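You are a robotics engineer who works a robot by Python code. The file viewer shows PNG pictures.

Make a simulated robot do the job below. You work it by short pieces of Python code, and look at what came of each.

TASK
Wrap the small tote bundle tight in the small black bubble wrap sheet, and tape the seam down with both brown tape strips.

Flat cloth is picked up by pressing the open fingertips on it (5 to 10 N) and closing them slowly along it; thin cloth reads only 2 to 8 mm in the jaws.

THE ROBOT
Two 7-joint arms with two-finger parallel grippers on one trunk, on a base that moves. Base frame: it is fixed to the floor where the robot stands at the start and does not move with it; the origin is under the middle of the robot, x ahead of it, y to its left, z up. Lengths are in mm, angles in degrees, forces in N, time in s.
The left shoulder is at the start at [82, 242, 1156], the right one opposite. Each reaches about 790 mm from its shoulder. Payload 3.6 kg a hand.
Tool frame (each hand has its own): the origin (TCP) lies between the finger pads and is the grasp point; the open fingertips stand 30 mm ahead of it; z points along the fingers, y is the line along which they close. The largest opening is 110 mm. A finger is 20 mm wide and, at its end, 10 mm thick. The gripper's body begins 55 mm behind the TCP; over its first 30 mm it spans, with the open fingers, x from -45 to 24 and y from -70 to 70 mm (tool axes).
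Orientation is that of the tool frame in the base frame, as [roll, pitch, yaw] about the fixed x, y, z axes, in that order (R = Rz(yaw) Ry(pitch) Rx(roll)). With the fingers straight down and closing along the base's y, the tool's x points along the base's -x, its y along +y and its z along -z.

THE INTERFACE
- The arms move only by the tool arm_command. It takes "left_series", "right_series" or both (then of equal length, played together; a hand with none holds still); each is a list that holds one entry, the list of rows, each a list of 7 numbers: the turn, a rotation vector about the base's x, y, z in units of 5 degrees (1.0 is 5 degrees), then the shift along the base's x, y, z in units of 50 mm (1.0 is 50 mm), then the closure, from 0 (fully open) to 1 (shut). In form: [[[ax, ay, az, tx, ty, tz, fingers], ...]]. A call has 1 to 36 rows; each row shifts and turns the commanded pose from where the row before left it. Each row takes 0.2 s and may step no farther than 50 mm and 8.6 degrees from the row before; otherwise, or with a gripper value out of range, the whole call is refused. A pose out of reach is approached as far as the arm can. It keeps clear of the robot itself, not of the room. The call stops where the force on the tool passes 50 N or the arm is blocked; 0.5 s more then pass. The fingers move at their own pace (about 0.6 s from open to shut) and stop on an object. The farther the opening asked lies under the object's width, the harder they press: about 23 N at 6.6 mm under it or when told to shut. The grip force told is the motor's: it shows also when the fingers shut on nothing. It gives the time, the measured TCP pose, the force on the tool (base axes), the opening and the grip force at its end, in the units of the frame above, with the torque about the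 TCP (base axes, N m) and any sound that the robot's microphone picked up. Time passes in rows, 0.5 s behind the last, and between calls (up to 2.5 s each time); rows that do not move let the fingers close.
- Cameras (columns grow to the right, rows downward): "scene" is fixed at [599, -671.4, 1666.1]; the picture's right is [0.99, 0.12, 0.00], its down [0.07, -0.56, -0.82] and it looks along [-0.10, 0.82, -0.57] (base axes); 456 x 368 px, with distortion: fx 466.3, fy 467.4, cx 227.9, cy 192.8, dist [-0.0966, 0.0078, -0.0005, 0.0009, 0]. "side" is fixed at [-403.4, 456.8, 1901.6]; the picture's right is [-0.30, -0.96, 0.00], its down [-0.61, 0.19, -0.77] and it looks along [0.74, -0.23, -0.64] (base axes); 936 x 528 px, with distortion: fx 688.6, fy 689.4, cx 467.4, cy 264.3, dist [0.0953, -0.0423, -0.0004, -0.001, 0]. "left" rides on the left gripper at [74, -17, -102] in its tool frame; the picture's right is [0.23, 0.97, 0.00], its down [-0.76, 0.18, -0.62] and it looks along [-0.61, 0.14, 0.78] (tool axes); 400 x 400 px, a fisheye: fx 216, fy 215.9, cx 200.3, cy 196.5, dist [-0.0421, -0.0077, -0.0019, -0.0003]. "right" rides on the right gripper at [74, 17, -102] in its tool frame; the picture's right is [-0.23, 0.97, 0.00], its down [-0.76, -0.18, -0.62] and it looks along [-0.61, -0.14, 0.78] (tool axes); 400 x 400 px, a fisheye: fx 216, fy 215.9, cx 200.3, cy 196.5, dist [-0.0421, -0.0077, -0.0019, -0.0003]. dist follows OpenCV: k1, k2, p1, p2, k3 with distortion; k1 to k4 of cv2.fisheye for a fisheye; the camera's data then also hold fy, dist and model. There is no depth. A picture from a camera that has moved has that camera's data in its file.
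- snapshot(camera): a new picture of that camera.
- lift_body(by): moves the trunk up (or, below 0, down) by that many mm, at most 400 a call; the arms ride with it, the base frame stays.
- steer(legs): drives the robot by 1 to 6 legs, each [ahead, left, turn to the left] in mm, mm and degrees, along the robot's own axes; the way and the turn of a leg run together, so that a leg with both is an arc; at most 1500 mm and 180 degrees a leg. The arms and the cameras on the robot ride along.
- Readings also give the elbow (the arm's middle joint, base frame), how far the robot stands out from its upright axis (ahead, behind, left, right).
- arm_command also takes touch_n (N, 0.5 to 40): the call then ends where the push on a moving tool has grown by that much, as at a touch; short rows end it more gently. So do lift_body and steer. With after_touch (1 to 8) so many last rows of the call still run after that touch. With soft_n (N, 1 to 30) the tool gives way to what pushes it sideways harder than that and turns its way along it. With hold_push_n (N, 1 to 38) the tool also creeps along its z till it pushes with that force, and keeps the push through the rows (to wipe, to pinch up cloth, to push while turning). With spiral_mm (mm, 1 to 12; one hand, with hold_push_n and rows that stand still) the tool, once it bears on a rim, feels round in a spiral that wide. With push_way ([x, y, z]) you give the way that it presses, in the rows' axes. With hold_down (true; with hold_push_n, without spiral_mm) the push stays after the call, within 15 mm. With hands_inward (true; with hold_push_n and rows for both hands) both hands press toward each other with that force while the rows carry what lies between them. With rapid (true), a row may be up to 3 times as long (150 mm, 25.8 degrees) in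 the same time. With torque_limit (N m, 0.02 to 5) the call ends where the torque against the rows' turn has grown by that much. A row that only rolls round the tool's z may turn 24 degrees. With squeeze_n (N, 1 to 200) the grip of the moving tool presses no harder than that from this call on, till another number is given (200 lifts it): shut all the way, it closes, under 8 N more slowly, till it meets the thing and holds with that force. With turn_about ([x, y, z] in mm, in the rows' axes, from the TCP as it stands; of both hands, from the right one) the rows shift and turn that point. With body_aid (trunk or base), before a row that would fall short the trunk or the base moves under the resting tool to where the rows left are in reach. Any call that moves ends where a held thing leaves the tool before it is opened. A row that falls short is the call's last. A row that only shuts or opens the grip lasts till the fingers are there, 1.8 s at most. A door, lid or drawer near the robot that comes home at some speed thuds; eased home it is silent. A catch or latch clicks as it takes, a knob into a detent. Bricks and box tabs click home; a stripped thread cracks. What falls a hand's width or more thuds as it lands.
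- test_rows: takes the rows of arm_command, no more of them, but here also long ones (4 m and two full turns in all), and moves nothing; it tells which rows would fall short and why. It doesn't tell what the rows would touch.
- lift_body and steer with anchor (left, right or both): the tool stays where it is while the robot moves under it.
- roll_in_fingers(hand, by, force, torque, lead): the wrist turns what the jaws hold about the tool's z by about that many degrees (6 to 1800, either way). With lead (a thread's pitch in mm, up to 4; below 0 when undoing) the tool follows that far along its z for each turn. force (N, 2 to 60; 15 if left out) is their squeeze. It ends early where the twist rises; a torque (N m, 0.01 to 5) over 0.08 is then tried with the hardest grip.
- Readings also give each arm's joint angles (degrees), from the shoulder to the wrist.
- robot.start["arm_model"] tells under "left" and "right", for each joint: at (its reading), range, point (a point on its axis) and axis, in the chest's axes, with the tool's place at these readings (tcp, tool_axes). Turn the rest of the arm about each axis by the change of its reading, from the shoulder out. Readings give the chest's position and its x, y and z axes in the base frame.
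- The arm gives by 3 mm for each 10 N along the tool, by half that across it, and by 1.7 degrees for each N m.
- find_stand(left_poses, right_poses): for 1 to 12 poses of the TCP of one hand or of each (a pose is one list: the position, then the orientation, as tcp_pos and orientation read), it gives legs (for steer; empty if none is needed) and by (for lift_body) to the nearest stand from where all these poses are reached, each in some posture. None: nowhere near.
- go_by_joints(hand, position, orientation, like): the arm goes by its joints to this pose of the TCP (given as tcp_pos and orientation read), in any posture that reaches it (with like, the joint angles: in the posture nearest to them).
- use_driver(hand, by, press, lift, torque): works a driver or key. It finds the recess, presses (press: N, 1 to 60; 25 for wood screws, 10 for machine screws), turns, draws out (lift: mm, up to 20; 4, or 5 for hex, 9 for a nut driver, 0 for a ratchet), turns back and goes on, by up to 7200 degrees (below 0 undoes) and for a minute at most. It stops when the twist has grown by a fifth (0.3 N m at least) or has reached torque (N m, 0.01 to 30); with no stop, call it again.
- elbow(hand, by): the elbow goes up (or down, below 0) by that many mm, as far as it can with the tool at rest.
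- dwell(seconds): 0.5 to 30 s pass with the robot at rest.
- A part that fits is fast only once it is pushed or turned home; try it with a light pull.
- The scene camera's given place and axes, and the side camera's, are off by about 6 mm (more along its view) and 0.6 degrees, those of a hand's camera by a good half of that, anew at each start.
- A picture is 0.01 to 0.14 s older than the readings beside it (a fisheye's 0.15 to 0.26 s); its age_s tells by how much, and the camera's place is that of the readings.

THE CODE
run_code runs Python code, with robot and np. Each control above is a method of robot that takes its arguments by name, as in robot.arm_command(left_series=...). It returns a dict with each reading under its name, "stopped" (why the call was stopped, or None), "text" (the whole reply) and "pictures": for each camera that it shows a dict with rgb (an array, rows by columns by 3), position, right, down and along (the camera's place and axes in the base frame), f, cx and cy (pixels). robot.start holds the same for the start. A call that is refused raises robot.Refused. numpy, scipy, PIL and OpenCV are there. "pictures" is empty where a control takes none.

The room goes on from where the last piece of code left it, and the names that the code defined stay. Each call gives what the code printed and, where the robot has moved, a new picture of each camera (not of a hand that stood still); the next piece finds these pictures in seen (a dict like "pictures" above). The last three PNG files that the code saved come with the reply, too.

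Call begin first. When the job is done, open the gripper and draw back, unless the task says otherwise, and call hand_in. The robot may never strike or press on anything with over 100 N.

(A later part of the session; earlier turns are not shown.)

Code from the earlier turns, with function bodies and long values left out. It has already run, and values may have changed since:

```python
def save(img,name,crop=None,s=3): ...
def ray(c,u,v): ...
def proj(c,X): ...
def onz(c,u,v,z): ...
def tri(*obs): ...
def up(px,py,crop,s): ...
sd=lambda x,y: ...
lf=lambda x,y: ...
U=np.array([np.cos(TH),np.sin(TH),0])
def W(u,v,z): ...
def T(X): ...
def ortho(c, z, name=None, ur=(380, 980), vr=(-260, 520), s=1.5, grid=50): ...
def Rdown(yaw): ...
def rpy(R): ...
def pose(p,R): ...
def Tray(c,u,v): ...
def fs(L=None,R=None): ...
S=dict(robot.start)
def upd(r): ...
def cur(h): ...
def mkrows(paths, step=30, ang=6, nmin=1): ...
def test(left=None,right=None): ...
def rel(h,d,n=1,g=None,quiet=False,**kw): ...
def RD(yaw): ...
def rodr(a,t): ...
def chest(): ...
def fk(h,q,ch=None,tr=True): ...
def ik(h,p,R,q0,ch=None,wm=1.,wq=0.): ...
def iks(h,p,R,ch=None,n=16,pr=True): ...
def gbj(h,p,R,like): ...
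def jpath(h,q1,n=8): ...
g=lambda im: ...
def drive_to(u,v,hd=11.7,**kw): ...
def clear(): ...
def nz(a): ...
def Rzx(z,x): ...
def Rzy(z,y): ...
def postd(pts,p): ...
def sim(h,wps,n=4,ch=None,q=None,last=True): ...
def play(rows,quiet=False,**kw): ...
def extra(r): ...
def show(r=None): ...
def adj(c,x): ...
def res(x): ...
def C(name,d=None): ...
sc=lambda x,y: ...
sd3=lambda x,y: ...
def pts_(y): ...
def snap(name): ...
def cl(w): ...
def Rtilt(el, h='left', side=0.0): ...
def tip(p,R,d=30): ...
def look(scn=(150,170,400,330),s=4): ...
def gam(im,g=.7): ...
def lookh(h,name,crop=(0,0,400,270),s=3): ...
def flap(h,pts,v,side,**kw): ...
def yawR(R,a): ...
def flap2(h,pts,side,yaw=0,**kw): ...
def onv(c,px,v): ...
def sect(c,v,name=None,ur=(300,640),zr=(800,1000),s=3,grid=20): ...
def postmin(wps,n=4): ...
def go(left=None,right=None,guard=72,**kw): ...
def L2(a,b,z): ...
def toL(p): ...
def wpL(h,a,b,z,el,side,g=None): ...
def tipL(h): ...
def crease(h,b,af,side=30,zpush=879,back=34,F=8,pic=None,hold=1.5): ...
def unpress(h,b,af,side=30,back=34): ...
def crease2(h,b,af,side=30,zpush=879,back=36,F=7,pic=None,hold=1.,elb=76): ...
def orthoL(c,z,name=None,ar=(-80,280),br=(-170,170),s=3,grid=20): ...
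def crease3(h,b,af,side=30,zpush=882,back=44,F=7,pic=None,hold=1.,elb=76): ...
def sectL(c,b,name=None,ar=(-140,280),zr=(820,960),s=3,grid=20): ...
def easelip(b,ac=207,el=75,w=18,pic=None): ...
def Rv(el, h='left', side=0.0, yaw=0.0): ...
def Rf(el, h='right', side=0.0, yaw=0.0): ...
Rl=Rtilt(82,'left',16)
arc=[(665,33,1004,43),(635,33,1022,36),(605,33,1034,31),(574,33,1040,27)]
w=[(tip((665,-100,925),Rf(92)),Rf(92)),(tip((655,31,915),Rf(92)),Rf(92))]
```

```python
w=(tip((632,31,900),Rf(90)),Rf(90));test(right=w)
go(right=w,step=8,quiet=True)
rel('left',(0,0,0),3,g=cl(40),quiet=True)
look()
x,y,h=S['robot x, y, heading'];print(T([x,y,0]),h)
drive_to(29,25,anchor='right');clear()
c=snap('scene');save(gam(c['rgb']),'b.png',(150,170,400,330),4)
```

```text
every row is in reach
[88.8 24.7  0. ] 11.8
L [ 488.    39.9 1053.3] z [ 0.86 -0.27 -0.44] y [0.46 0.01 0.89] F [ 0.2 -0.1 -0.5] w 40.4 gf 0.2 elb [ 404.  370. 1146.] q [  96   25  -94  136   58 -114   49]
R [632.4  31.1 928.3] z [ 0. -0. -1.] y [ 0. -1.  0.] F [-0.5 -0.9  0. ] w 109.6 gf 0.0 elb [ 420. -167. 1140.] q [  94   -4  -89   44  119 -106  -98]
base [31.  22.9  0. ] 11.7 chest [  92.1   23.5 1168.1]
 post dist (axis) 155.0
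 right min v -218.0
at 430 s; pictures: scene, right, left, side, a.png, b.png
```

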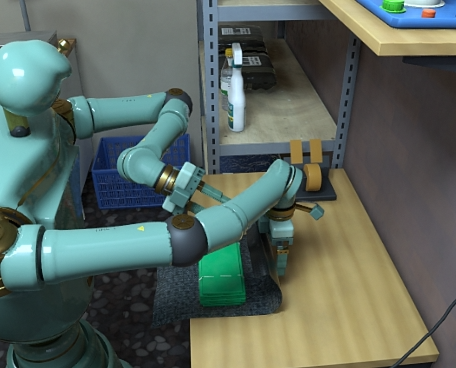

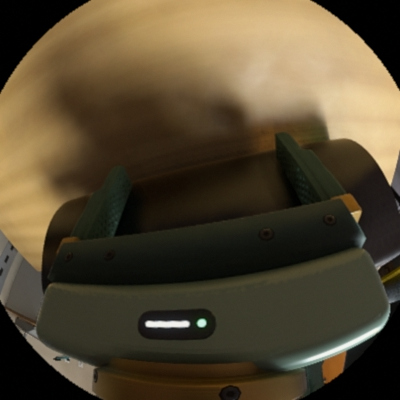

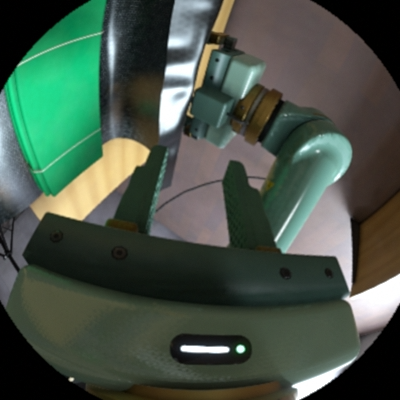

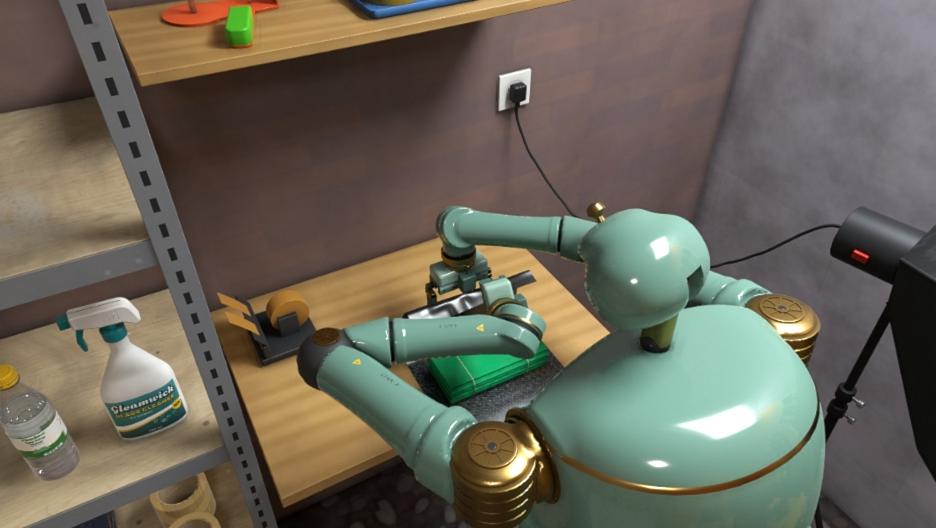

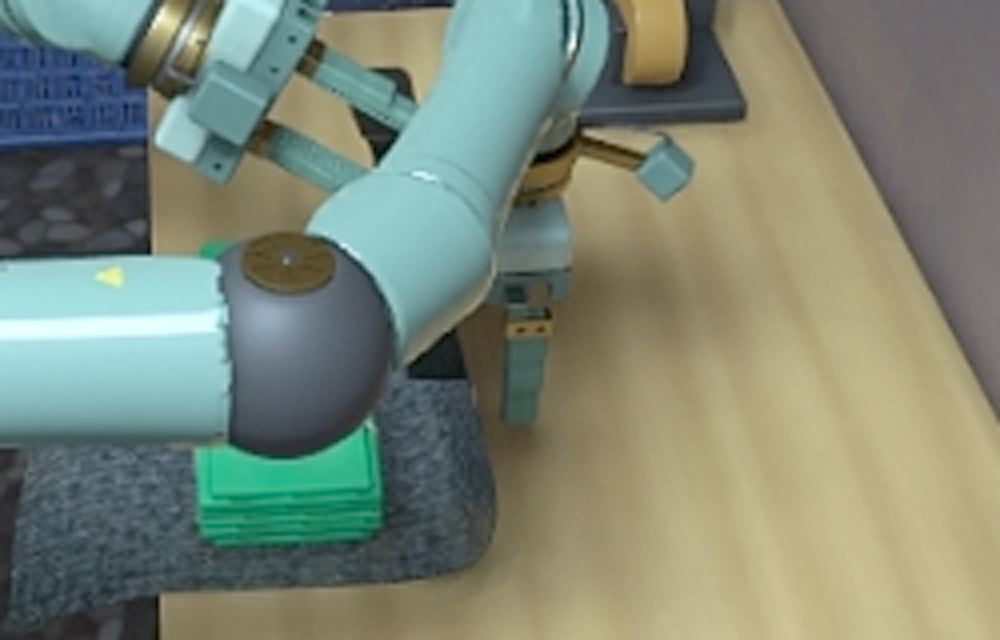

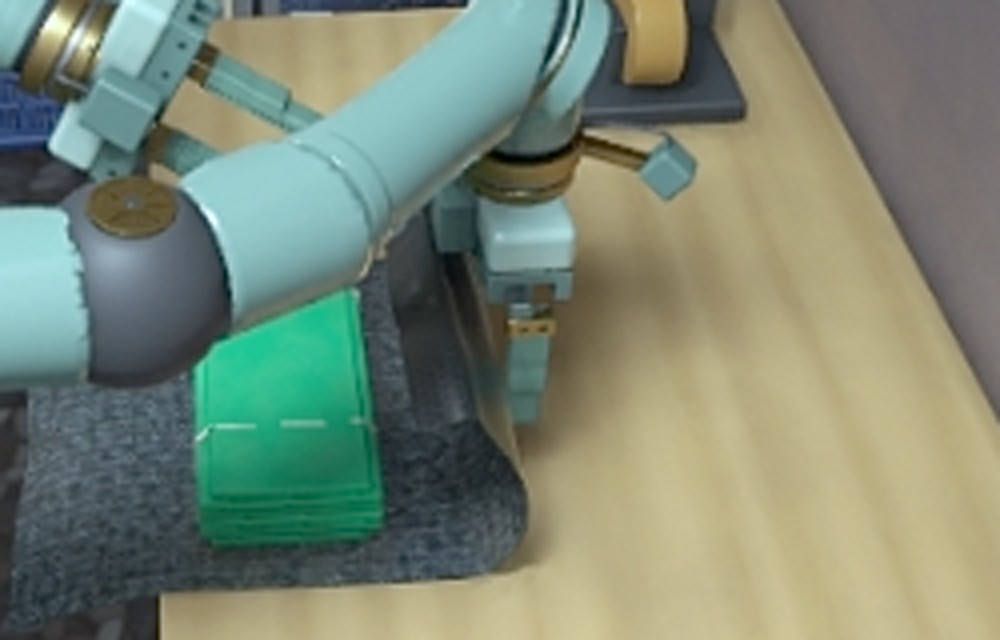

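```python
c0,C0=chest()
for back in (0,55):
    ch=(c0-back*U,C0)
    print('back',back)
    R1=Rv(55,'left');R2=Rv(32,'left');R3=Rf(55,'left');R4=Rf(32,'left')
    sim('left',[(tip((470,31,950),R1),R1),(tip((425,31,880),R2),R2),(tip((440,31,862),R2),R2)],ch=ch)
    sim('left',[(tip((470,31,950),R3),R3),(tip((425,31,880),R4),R4),(tip((440,31,862),R4),R4)],ch=ch)
    sim('right',[(tip((590,31,915),Rf(90)),Rf(90)),(tip((560,31,870),Rf(90)),Rf(90)),(tip((500,31,905),Rf(95)),Rf(95))],ch=ch)
R1=Rv(55,'left');R2=Rv(32,'left')
test(left=[(tip((470,31,950),R1),R1),(tip((425,31,880),R2),R2),(tip((440,31,862),R2),R2)])
```

```text
back 0
l [453.  31. 975.] err 0.0 margin 11 post 181 elb [ 420.  303. 1193.] wrist [ 344.   31. 1130.] [ 106   12 -102  124   93 -112  151]
l [400.  31. 896.] err 0.1 margin 1 post 223 elb [273. 302. 900.] wrist [238.  31. 997.] [  41   12  -85  128   30 -145  132]
l [415.  31. 878.] err 0.0 margin 17 post 335 elb [154. 273. 855.] wrist [253.  31. 978.] [  15    6  -64  124   -7 -110   89]
l [453.  31. 975.] err 0.0 margin 9 post 153 elb [ 420.  304. 1189.] wrist [ 344.   31. 1130.] [ 105   12 -102  124   93 -113  -29]
l [400.  31. 896.] err 0.0 margin 14 post 224 elb [ 418.  215. 1130.] wrist [238.  31. 997.] [  96   -5 -126  128   86 -145   19]
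l [415.  31. 878.] err 0.0 margin 15 post 252 elb [ 406.  263. 1060.] wrist [254.  31. 979.] [  83    4 -119  124   73 -149    5]
r [590.  31. 945.] err 0.0 margin 21 post 476 elb [ 423. -205. 1126.] wrist [ 590.   31. 1135.] [  92    3  -82   64  117 -114  -82]
r [560.  31. 900.] err 0.0 margin 27 post 473 elb [ 418. -221. 1098.] wrist [ 560.   31. 1090.] [  87    6  -85   73  112 -109  -79]
r [503.  31. 935.] err 0.0 margin 30 post 472 elb [ 422. -242. 1129.] wrist [ 519.   31. 1124.] [  93   10  -89   86  124 -111  -68]
back 55
l [453.  31. 975.] err 0.0 margin 13 post 204 elb [ 364.  319. 1155.] wrist [ 344.   31. 1130.] [  98   15  -95  115   89 -112  137]
l [400.  31. 896.] err 0.0 margin 21 post 223 elb [229. 306. 908.] wrist [238.  31. 997.] [  42   13  -78  122   24 -130  118]
l [415.  31. 878.] err 0.0 margin 23 post 354 elb [152. 278. 867.] wrist [253.  31. 978.] [  25    7  -62  118    1 -109   91]
l [453.  31. 975.] err 0.0 margin 11 post 186 elb [ 364.  318. 1166.] wrist [ 344.   31. 1130.] [ 100   15  -97  115   89 -110  -43]
l [400.  31. 896.] err 0.0 margin 21 post 225 elb [ 332.  304. 1022.] wrist [238.  31. 997.] [  73   12 -104  122   57 -140  -21]
l [415.  31. 878.] err 0.0 margin 23 post 258 elb [240. 314. 917.] wrist [253.  31. 979.] [  45   14  -80  118   23 -124  -61]
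r [590.  31. 945.] err 0.0 margin 15 post 476 elb [ 359. -144. 1130.] wrist [ 590.   31. 1135.] [  91   -8  -75   36  109 -114 -100]
r [560.  31. 900.] err 0.0 margin 17 post 473 elb [ 360. -178. 1096.] wrist [ 560.   31. 1090.] [  86   -2  -78   51  107 -110  -92]
r [503.  31. 935.] err 0.0 margin 23 post 472 elb [ 367. -215. 1120.] wrist [ 519.   31. 1124.] [  91    5  -84   69  123 -115  -78]
left hand would fall short: row 15, 16 (row 15: the arm would meet the robot's body; short by 17.0 mm and 4.0 degrees; the last pose is in reach with the trunk moved by 50.0 mm; with body_aid the robot looks for a place from which the rows are in reach)
at 430 s; pictures: scene, side
```

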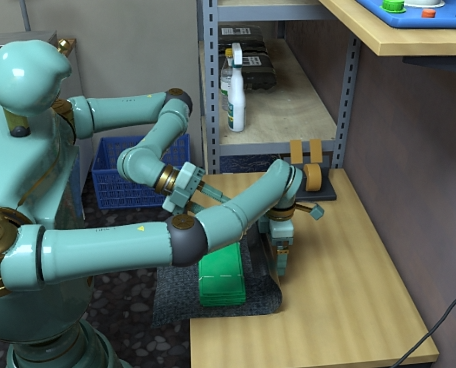

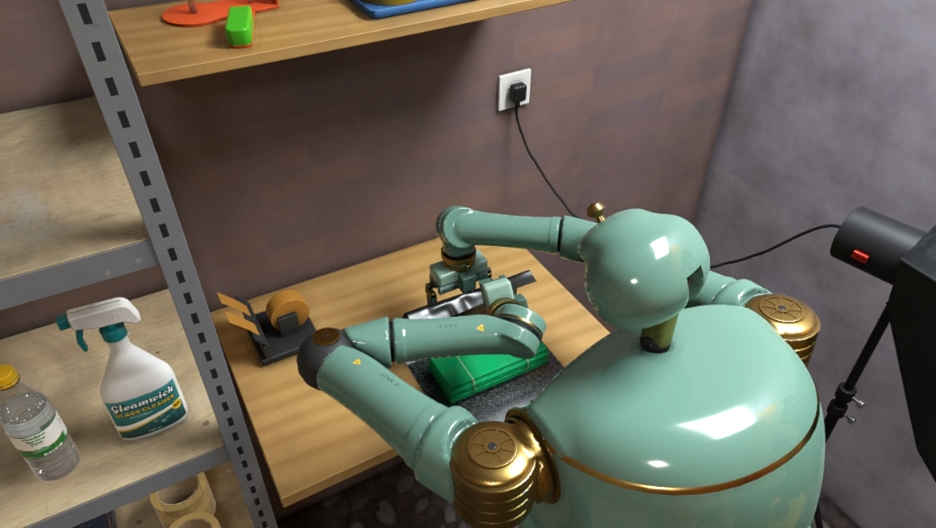

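```python
go(right=(tip((594,31,915),Rf(90)),Rf(90)),step=5)
look()
drive_to(-24,25,anchor='right');clear()
R1=Rv(58,'left');R2=Rv(35,'left')
w=[(tip((440,40,960),R1),R1,0.),(tip((420,31,890),R2),R2),(tip((438,31,864),R2),R2)]
sim('left',w);test(left=w)
lookh('left','b.png',(0,0,400,400),2)
```

```text
L [ 488.    40.  1053.4] z [ 0.86 -0.27 -0.44] y [0.46 0.01 0.89] F [ 0.5  1.  -0.5] w 40.4 gf 0.1 elb [ 404.  370. 1146.] q [  96   25  -94  136   58 -114   49]
R [594.8  28.8 945.2] z [-0.  0. -1.] y [-0. -1. -0.] F [-0.6 -0.3 -0.2] w 109.6 gf 0.2 elb [ 426. -206. 1147.] q [  96    3  -90   63  121 -107  -86]
L [ 432.8   42.  1052.6] z [ 0.86 -0.27 -0.44] y [0.46 0.01 0.89] F [0.  0.1 0.8] w 40.4 gf 0.2 elb [ 350.  370. 1146.] q [  96   25  -94  136   58 -114   49]
R [593.   29.  947.2] z [-0.  0. -1.] y [-0. -1. -0.] F [ 0.2 -0.4  0.1] w 109.6 gf 0.1 elb [ 357. -144. 1145.] q [  95   -8  -86   35  119 -108 -103]
base [-18.2  23.2   0. ] 11.6 chest [  37.9   25.6 1168.7]
 post dist (axis) 186.0
 right min v -216.0
l [424.  40. 985.] err 0.0 margin 12 post 203 elb [ 363.  323. 1192.] wrist [ 323.   40. 1147.] [ 105   15  -99  120   95 -109  141]
l [395.  31. 907.] err 0.0 margin 15 post 222 elb [273. 309. 943.] wrist [ 240.   31. 1016.] [  53   13  -84  124   44 -141  135]
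l [413.  31. 881.] err 0.0 margin 21 post 328 elb [164. 278. 872.] wrist [258.  31. 990.] [  27    7  -62  119    8 -114   94]
every row is in reach
at 434 s; pictures: scene, right, left, side, a.png, b.png
```

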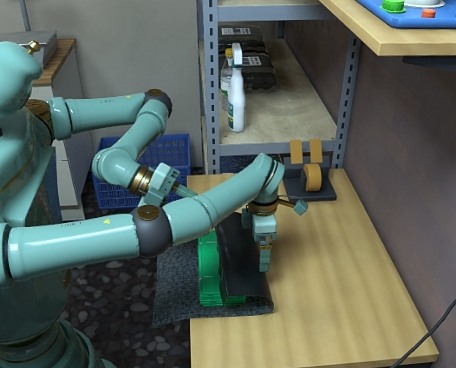

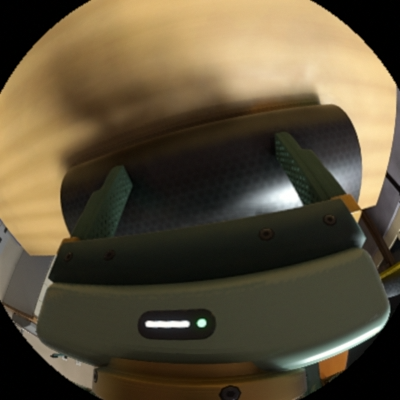

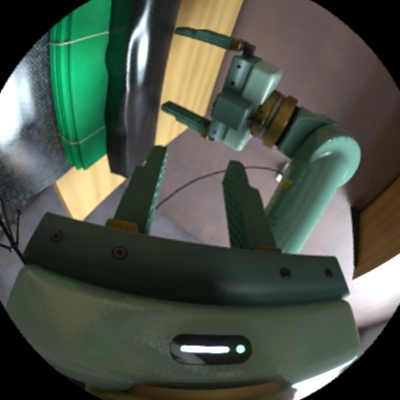

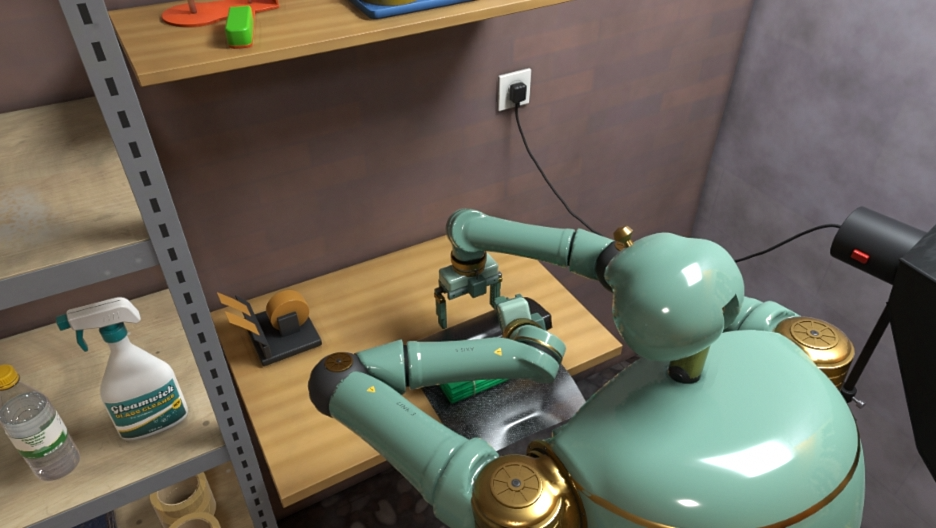

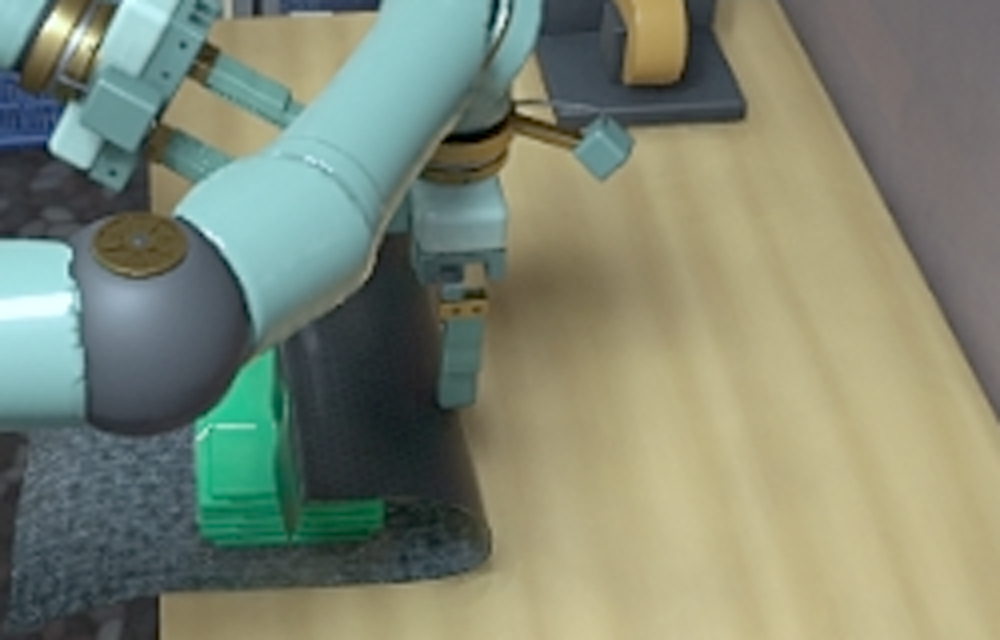

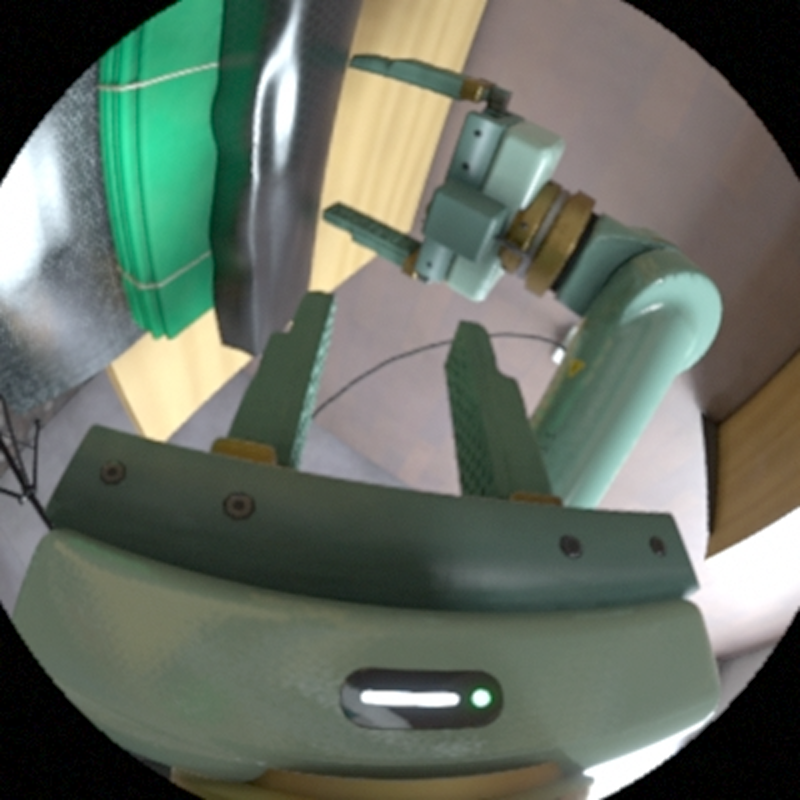

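```python
R1=Rv(58,'left');R2=Rv(35,'left')
go(left=[(tip((440,40,960),R1),R1,0.),(tip((420,31,890),R2),R2)],step=20,ang=6);clear()
go(left=(tip((434,31,868),R2),R2),step=6,touch_n=4)
look();lookh('left','b.png',(0,0,400,300),2.5)
```

```text
L [396.8  31.2 906.5] z [ 0.82 -0.   -0.58] y [ 0.  1. -0.] F [0.4 0.5 0.4] w 109.9 gf 0.0 elb [ 334.  306. 1028.] q [  75   12 -102  124   64 -141  159]
R [593.1  28.6 946.3] z [-0.  0. -1.] y [-0. -1. -0.] F [0.  0.  0.2] w 109.6 gf 0.0 elb [ 363. -145. 1147.] q [  96   -8  -86   35  119 -108 -103]
 post dist (axis) 247.0
 right min v -217.0
L [408.3  30.2 886.1] z [ 0.82  0.   -0.58] y [-0.  1.  0.] F [ 0.1 -0.2  0. ] w 109.9 gf 0.1 elb [ 330.  309. 1021.] q [  73   13 -102  120   56 -134  154]
R [593.1  28.4 946.1] z [-0.  0. -1.] y [-0. -1. -0.] F [-0.4 -0.1 -0.4] w 109.6 gf 0.1 elb [ 362. -144. 1145.] q [  96   -8  -86   35  119 -108 -103]
at 441 s; pictures: scene, left, side, a.png, b.png
```

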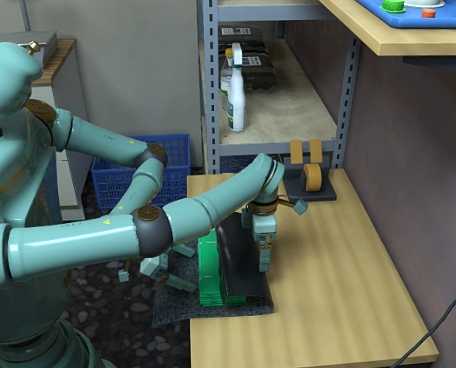

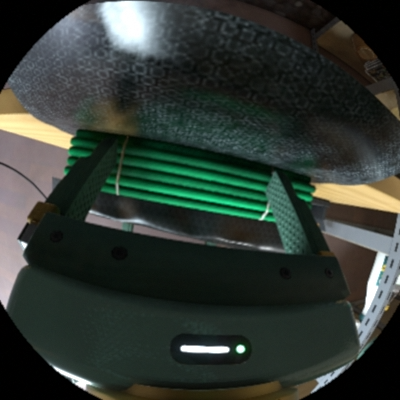

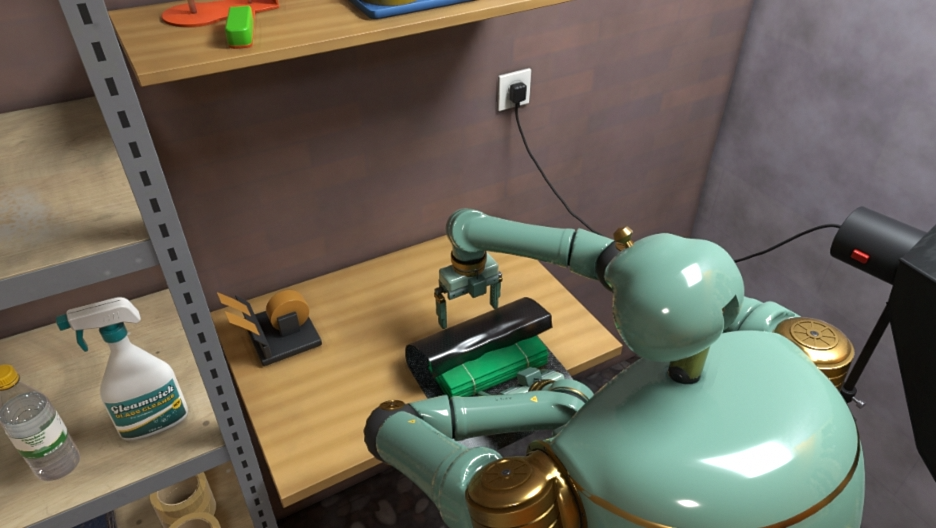

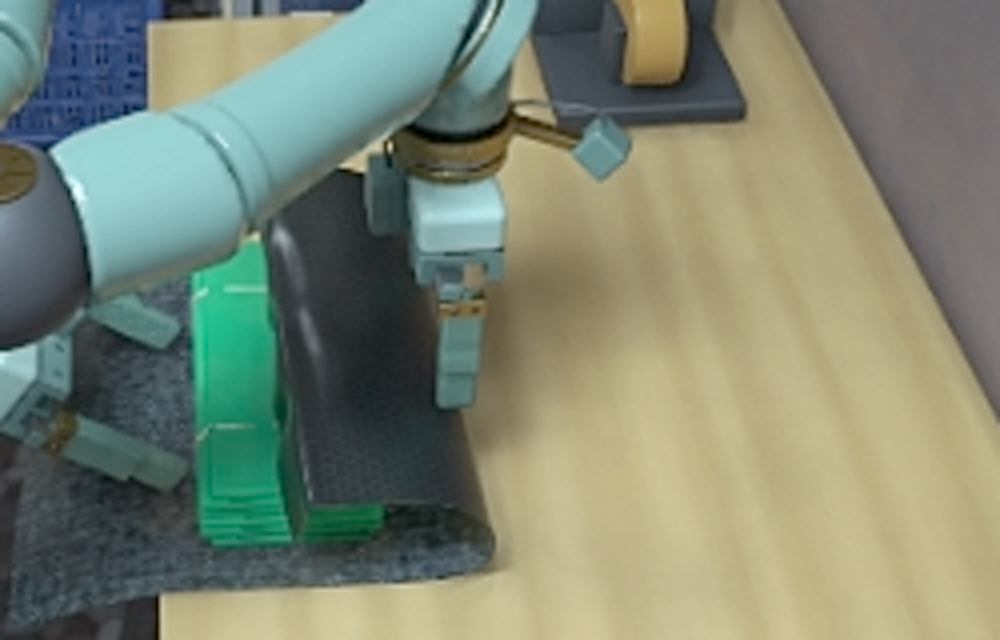

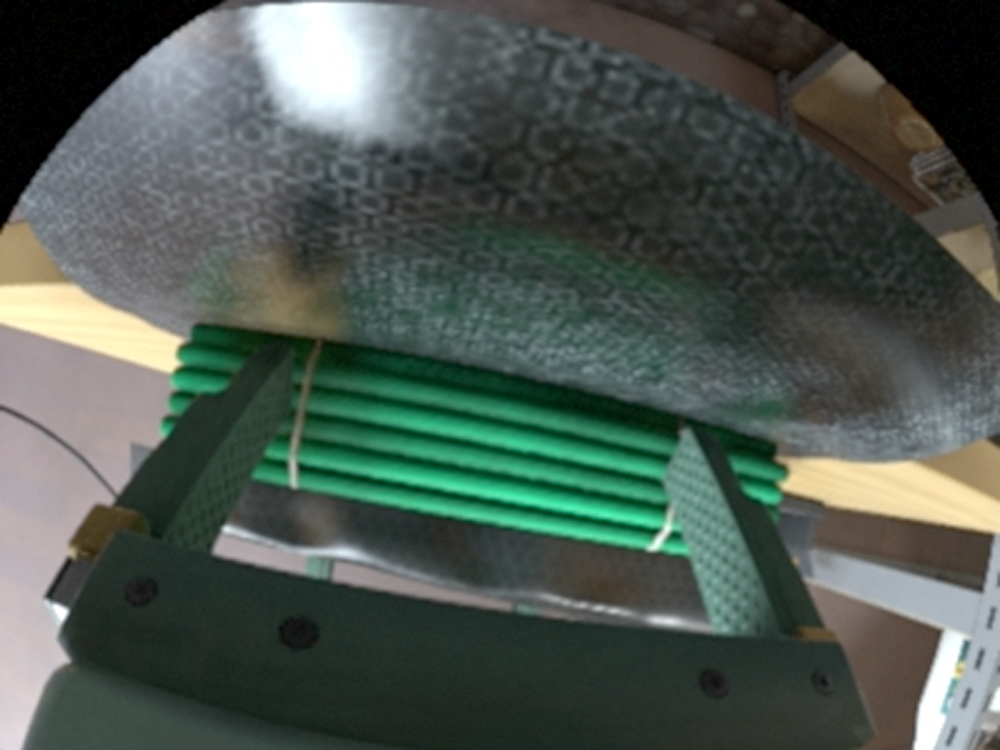

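```python
for el in (25,18,12):
    R=Rv(el,'left');w=[(tip((442,31,863),R),R)];sim('left',w);test(left=w)
```

```text
l [415.  31. 876.] err 0.0 margin 25 post 286 elb [172. 300. 874.] wrist [243.  31. 956.] [  30   11  -70  117   -4 -108  100]
every row is in reach
l [414.  31. 872.] err 0.0 margin 25 post 275 elb [171. 308. 876.] wrist [233.  31. 931.] [  30   13  -74  114  -13 -104  104]
every row is in reach
l [413.  31. 869.] err 0.0 margin 25 post 285 elb [164. 311. 873.] wrist [227.  31. 909.] [ 29  13 -75 111 -23 -99 106]
every row is in reach
at 441 s; pictures: scene, side
```

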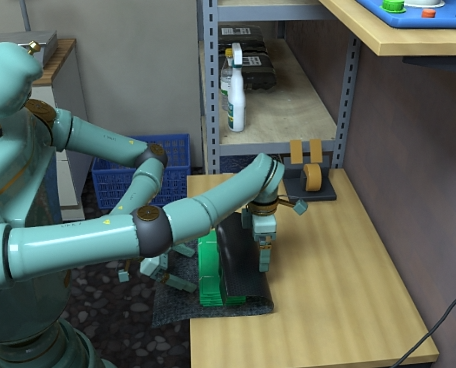

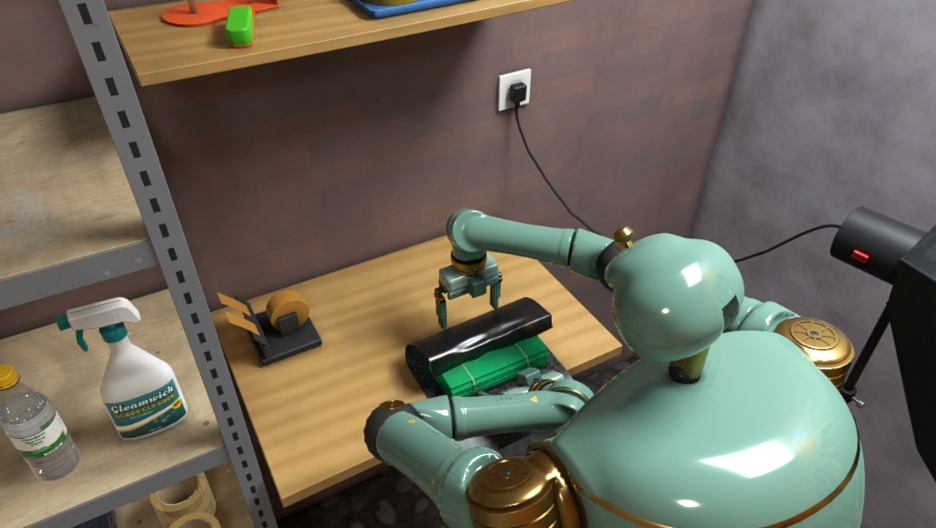

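```python
R=Rv(15,'left')
go(left=[(tip((434,31,870),R),R),(tip((443.5,31,869),R),R)],step=6,ang=3,quiet=True)
rel('left',(0,0,-10),5,touch_n=2.5)
go(right=(tip((545,31,919),Rf(90)),Rf(90)),step=4)
look();lookh('left','b.png',(0,0,400,300),2.5)
```

```text
>> stopped in row 5 (left hand): the force on the tool changed by as much as was asked; the commanded pose now lies on the row's line, as far along as the tool got
L [413.7  30.3 868.7] z [ 0.97  0.   -0.26] y [-0.  1.  0.] F [-0.   0.9  0.9] w 109.9 gf 0.1 elb [287. 310. 958.] q [  59   13 -104  112   18 -131  145]
R [592.7  28.5 946.3] z [-0.  0. -1.] y [-0. -1. -0.] F [-0.3  1.3  0.3] w 109.6 gf 0.0 elb [ 362. -144. 1145.] q [  95   -8  -86   35  119 -108 -103]
L [413.9  30.4 868.7] z [ 0.97  0.   -0.26] y [-0.  1.  0.] F [-1.2 -0.7  2. ] w 109.9 gf 0.1 elb [287. 310. 958.] q [  59   13 -104  112   18 -131  145]
R [545.7  29.9 949.4] z [ 0. -0. -1.] y [ 0. -1.  0.] F [-0.3 -1.2  0.7] w 109.6 gf 0.0 elb [ 369. -198. 1145.] q [  96    2  -88   60  121 -109  -87]
at 447 s; pictures: scene, right, left, side, a.png, b.png
```

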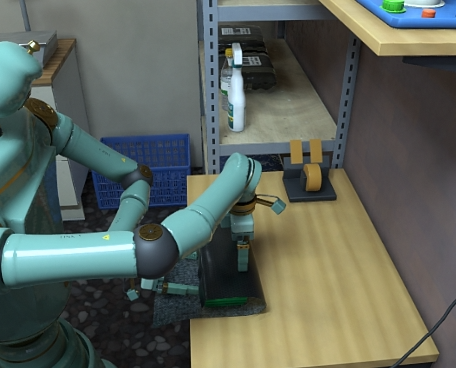

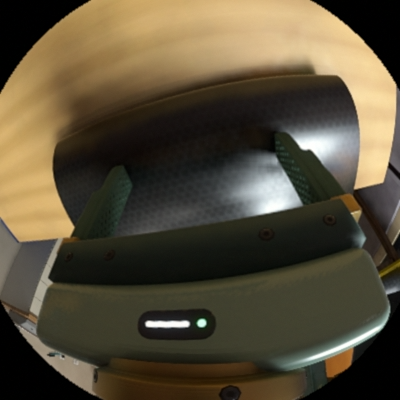

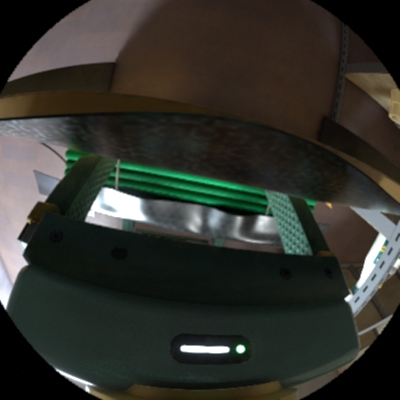

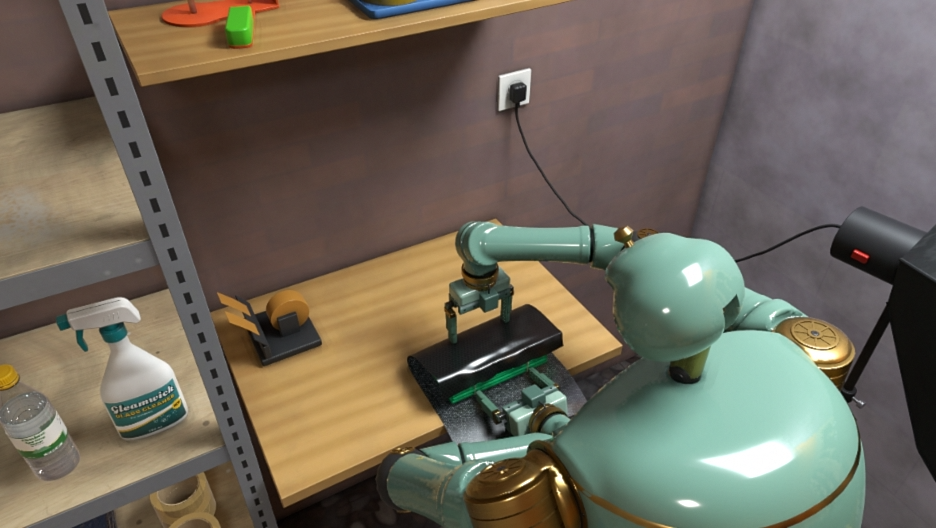

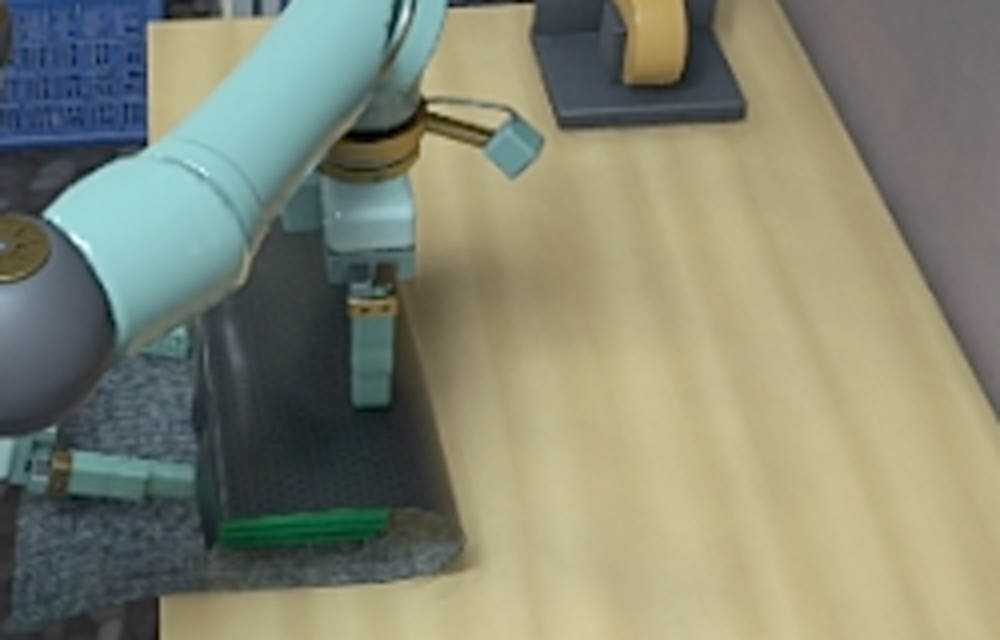

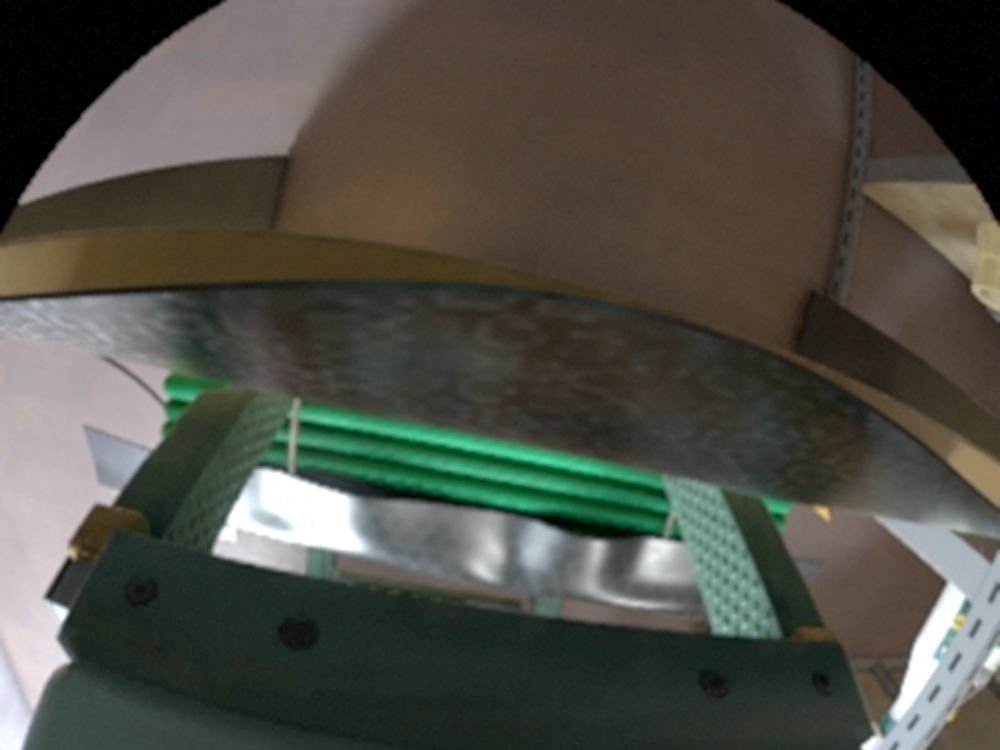

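```python
go(right=[(tip((525,31,913),Rf(90)),Rf(90)),(tip((510,31,908),Rf(90)),Rf(90))],step=4)
look();c=snap('scene');sect(c,-110,'b.png',ur=(340,620),zr=(820,960),s=3.5,grid=20);lookh('right','c.png',(0,0,400,300),2.5)
```

```text
L [413.8  30.3 868.7] z [ 0.97  0.   -0.26] y [0. 1. 0.] F [0.  0.1 1.3] w 109.9 gf 0.0 elb [287. 310. 958.] q [  59   13 -104  112   18 -131  145]
R [509.4  33.8 938. ] z [ 0.  0. -1.] y [-0. -1. -0.] F [-0.3  1.3 -0.2] w 109.6 gf 0.0 elb [ 367. -220. 1137.] q [  95    6  -90   73  120 -107  -79]
at 450 s; pictures: scene, right, side, a.png, b.png, c.png
```

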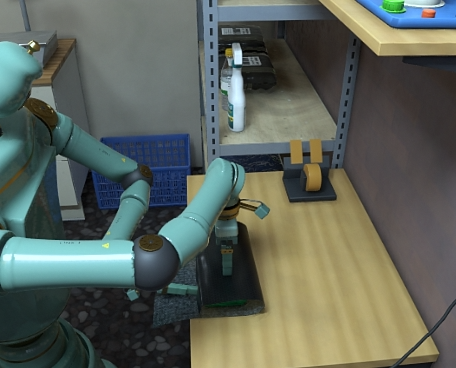

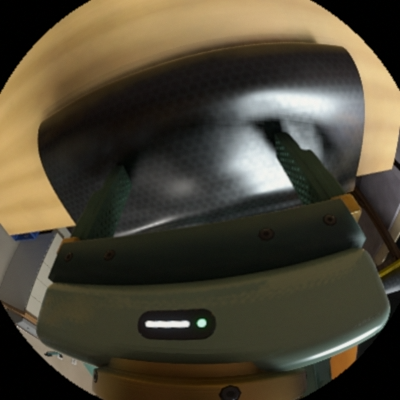

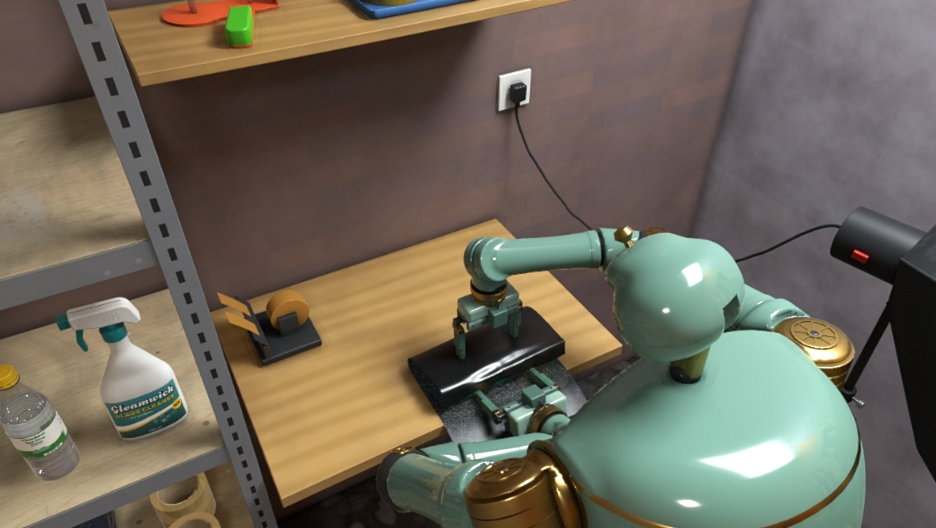

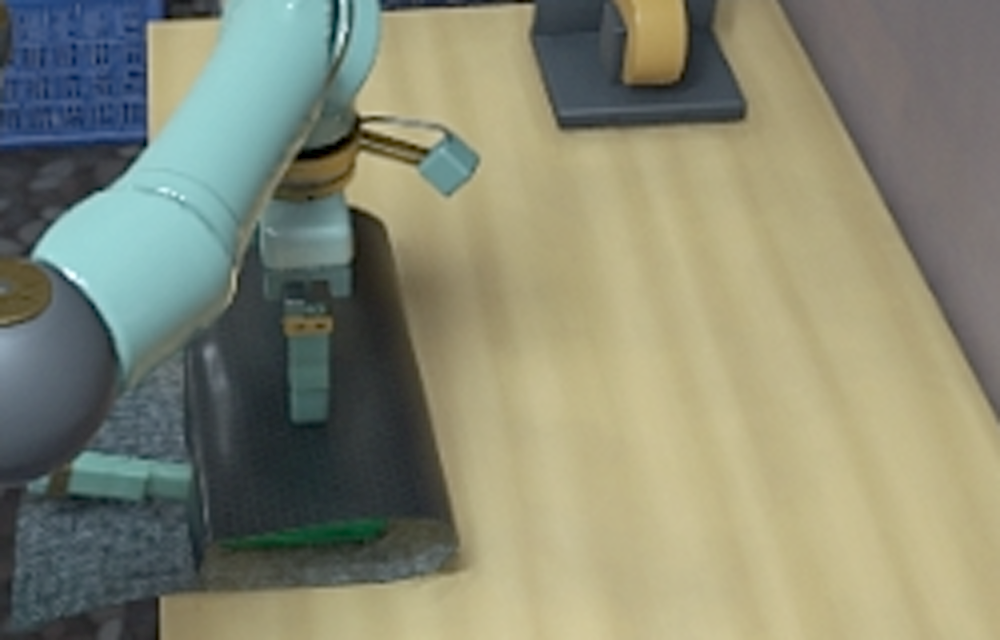

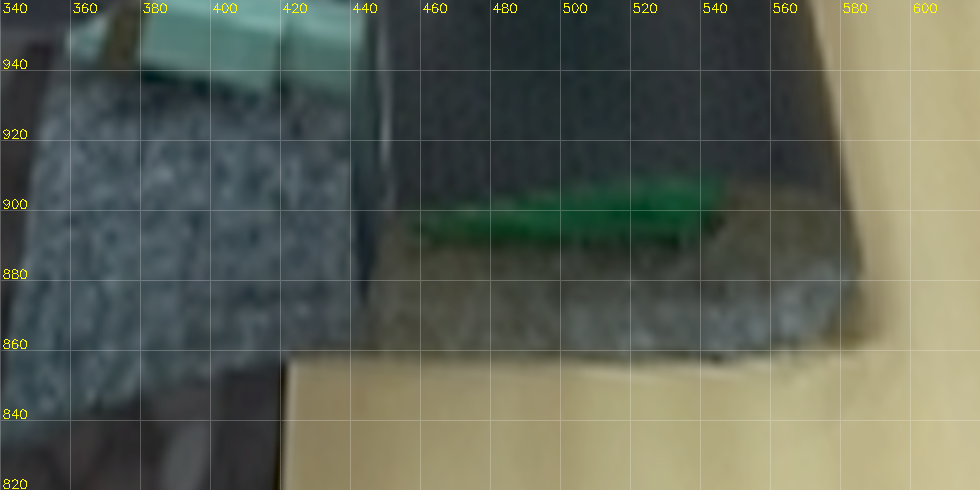

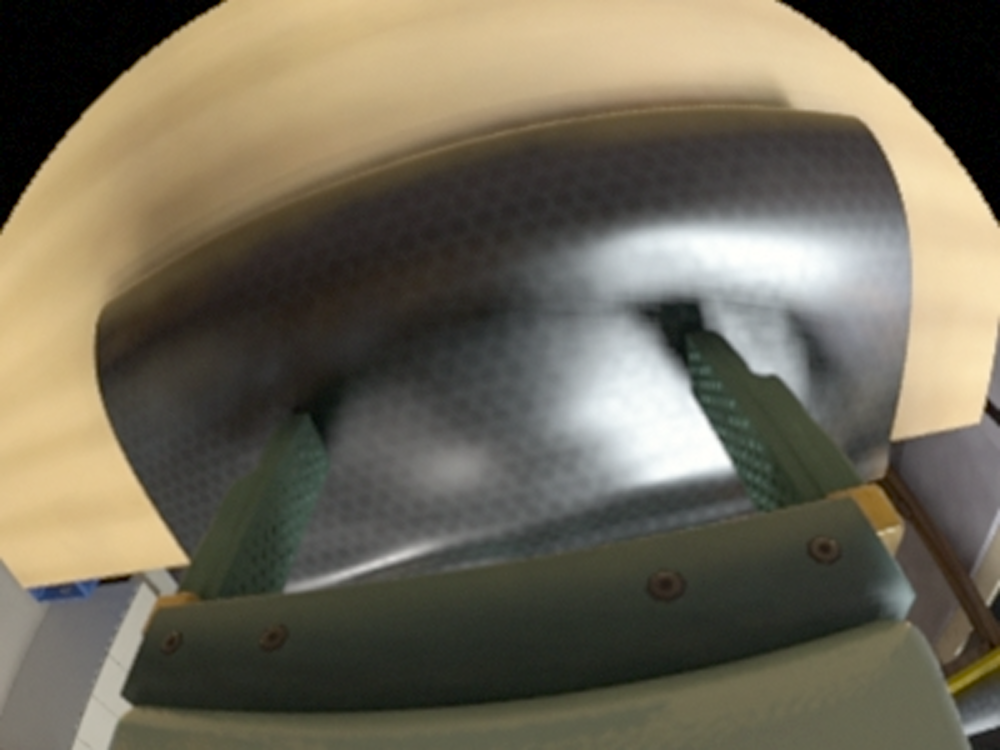

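```python
go(right=[(tip((512,31,912),Rf(90)),Rf(90)),(tip((535,31,912),Rf(90)),Rf(90))],step=5,quiet=True)
rel('right',(0,0,-16),8,touch_n=3)
rel('right',(-24,0,0),8,hold_push_n=3)
look();c=snap('scene');sect(c,-110,'b.png',ur=(340,620),zr=(820,960),s=3.5,grid=20);lookh('left','c.png',(0,0,400,300),2.5)
```

```text
>> stopped in row 7 (right hand): the force on the tool changed by as much as was asked; the commanded pose now lies on the row's line, as far along as the tool got
L [413.8  30.3 868.7] z [ 0.97  0.   -0.26] y [0. 1. 0.] F [-0.7 -0.2  2.2] w 109.9 gf 0.1 elb [287. 310. 958.] q [  59   13 -104  112   18 -131  145]
R [535.6  29.8 932.1] z [-0. -0. -1.] y [-0. -1.  0.] F [-0.4 -0.7  3. ] w 109.6 gf 0.0 elb [ 367. -209. 1133.] q [  94    4  -88   64  118 -107  -85]
L [413.8  30.3 868.7] z [ 0.97  0.   -0.26] y [0. 1. 0.] F [ 0.  -0.8  1.8] w 109.9 gf 0.1 elb [287. 310. 958.] q [  59   13 -104  112   18 -131  145]
R [511.7  29.6 932.5] z [ 0. -0. -1.] y [-0. -1.  0.] F [ 0.6 -0.1  5.2] w 109.6 gf 0.0 elb [ 364. -222. 1136.] q [  94    6  -89   72  118 -107  -80]
at 456 s; pictures: scene, right, side, a.png, b.png, c.png
```

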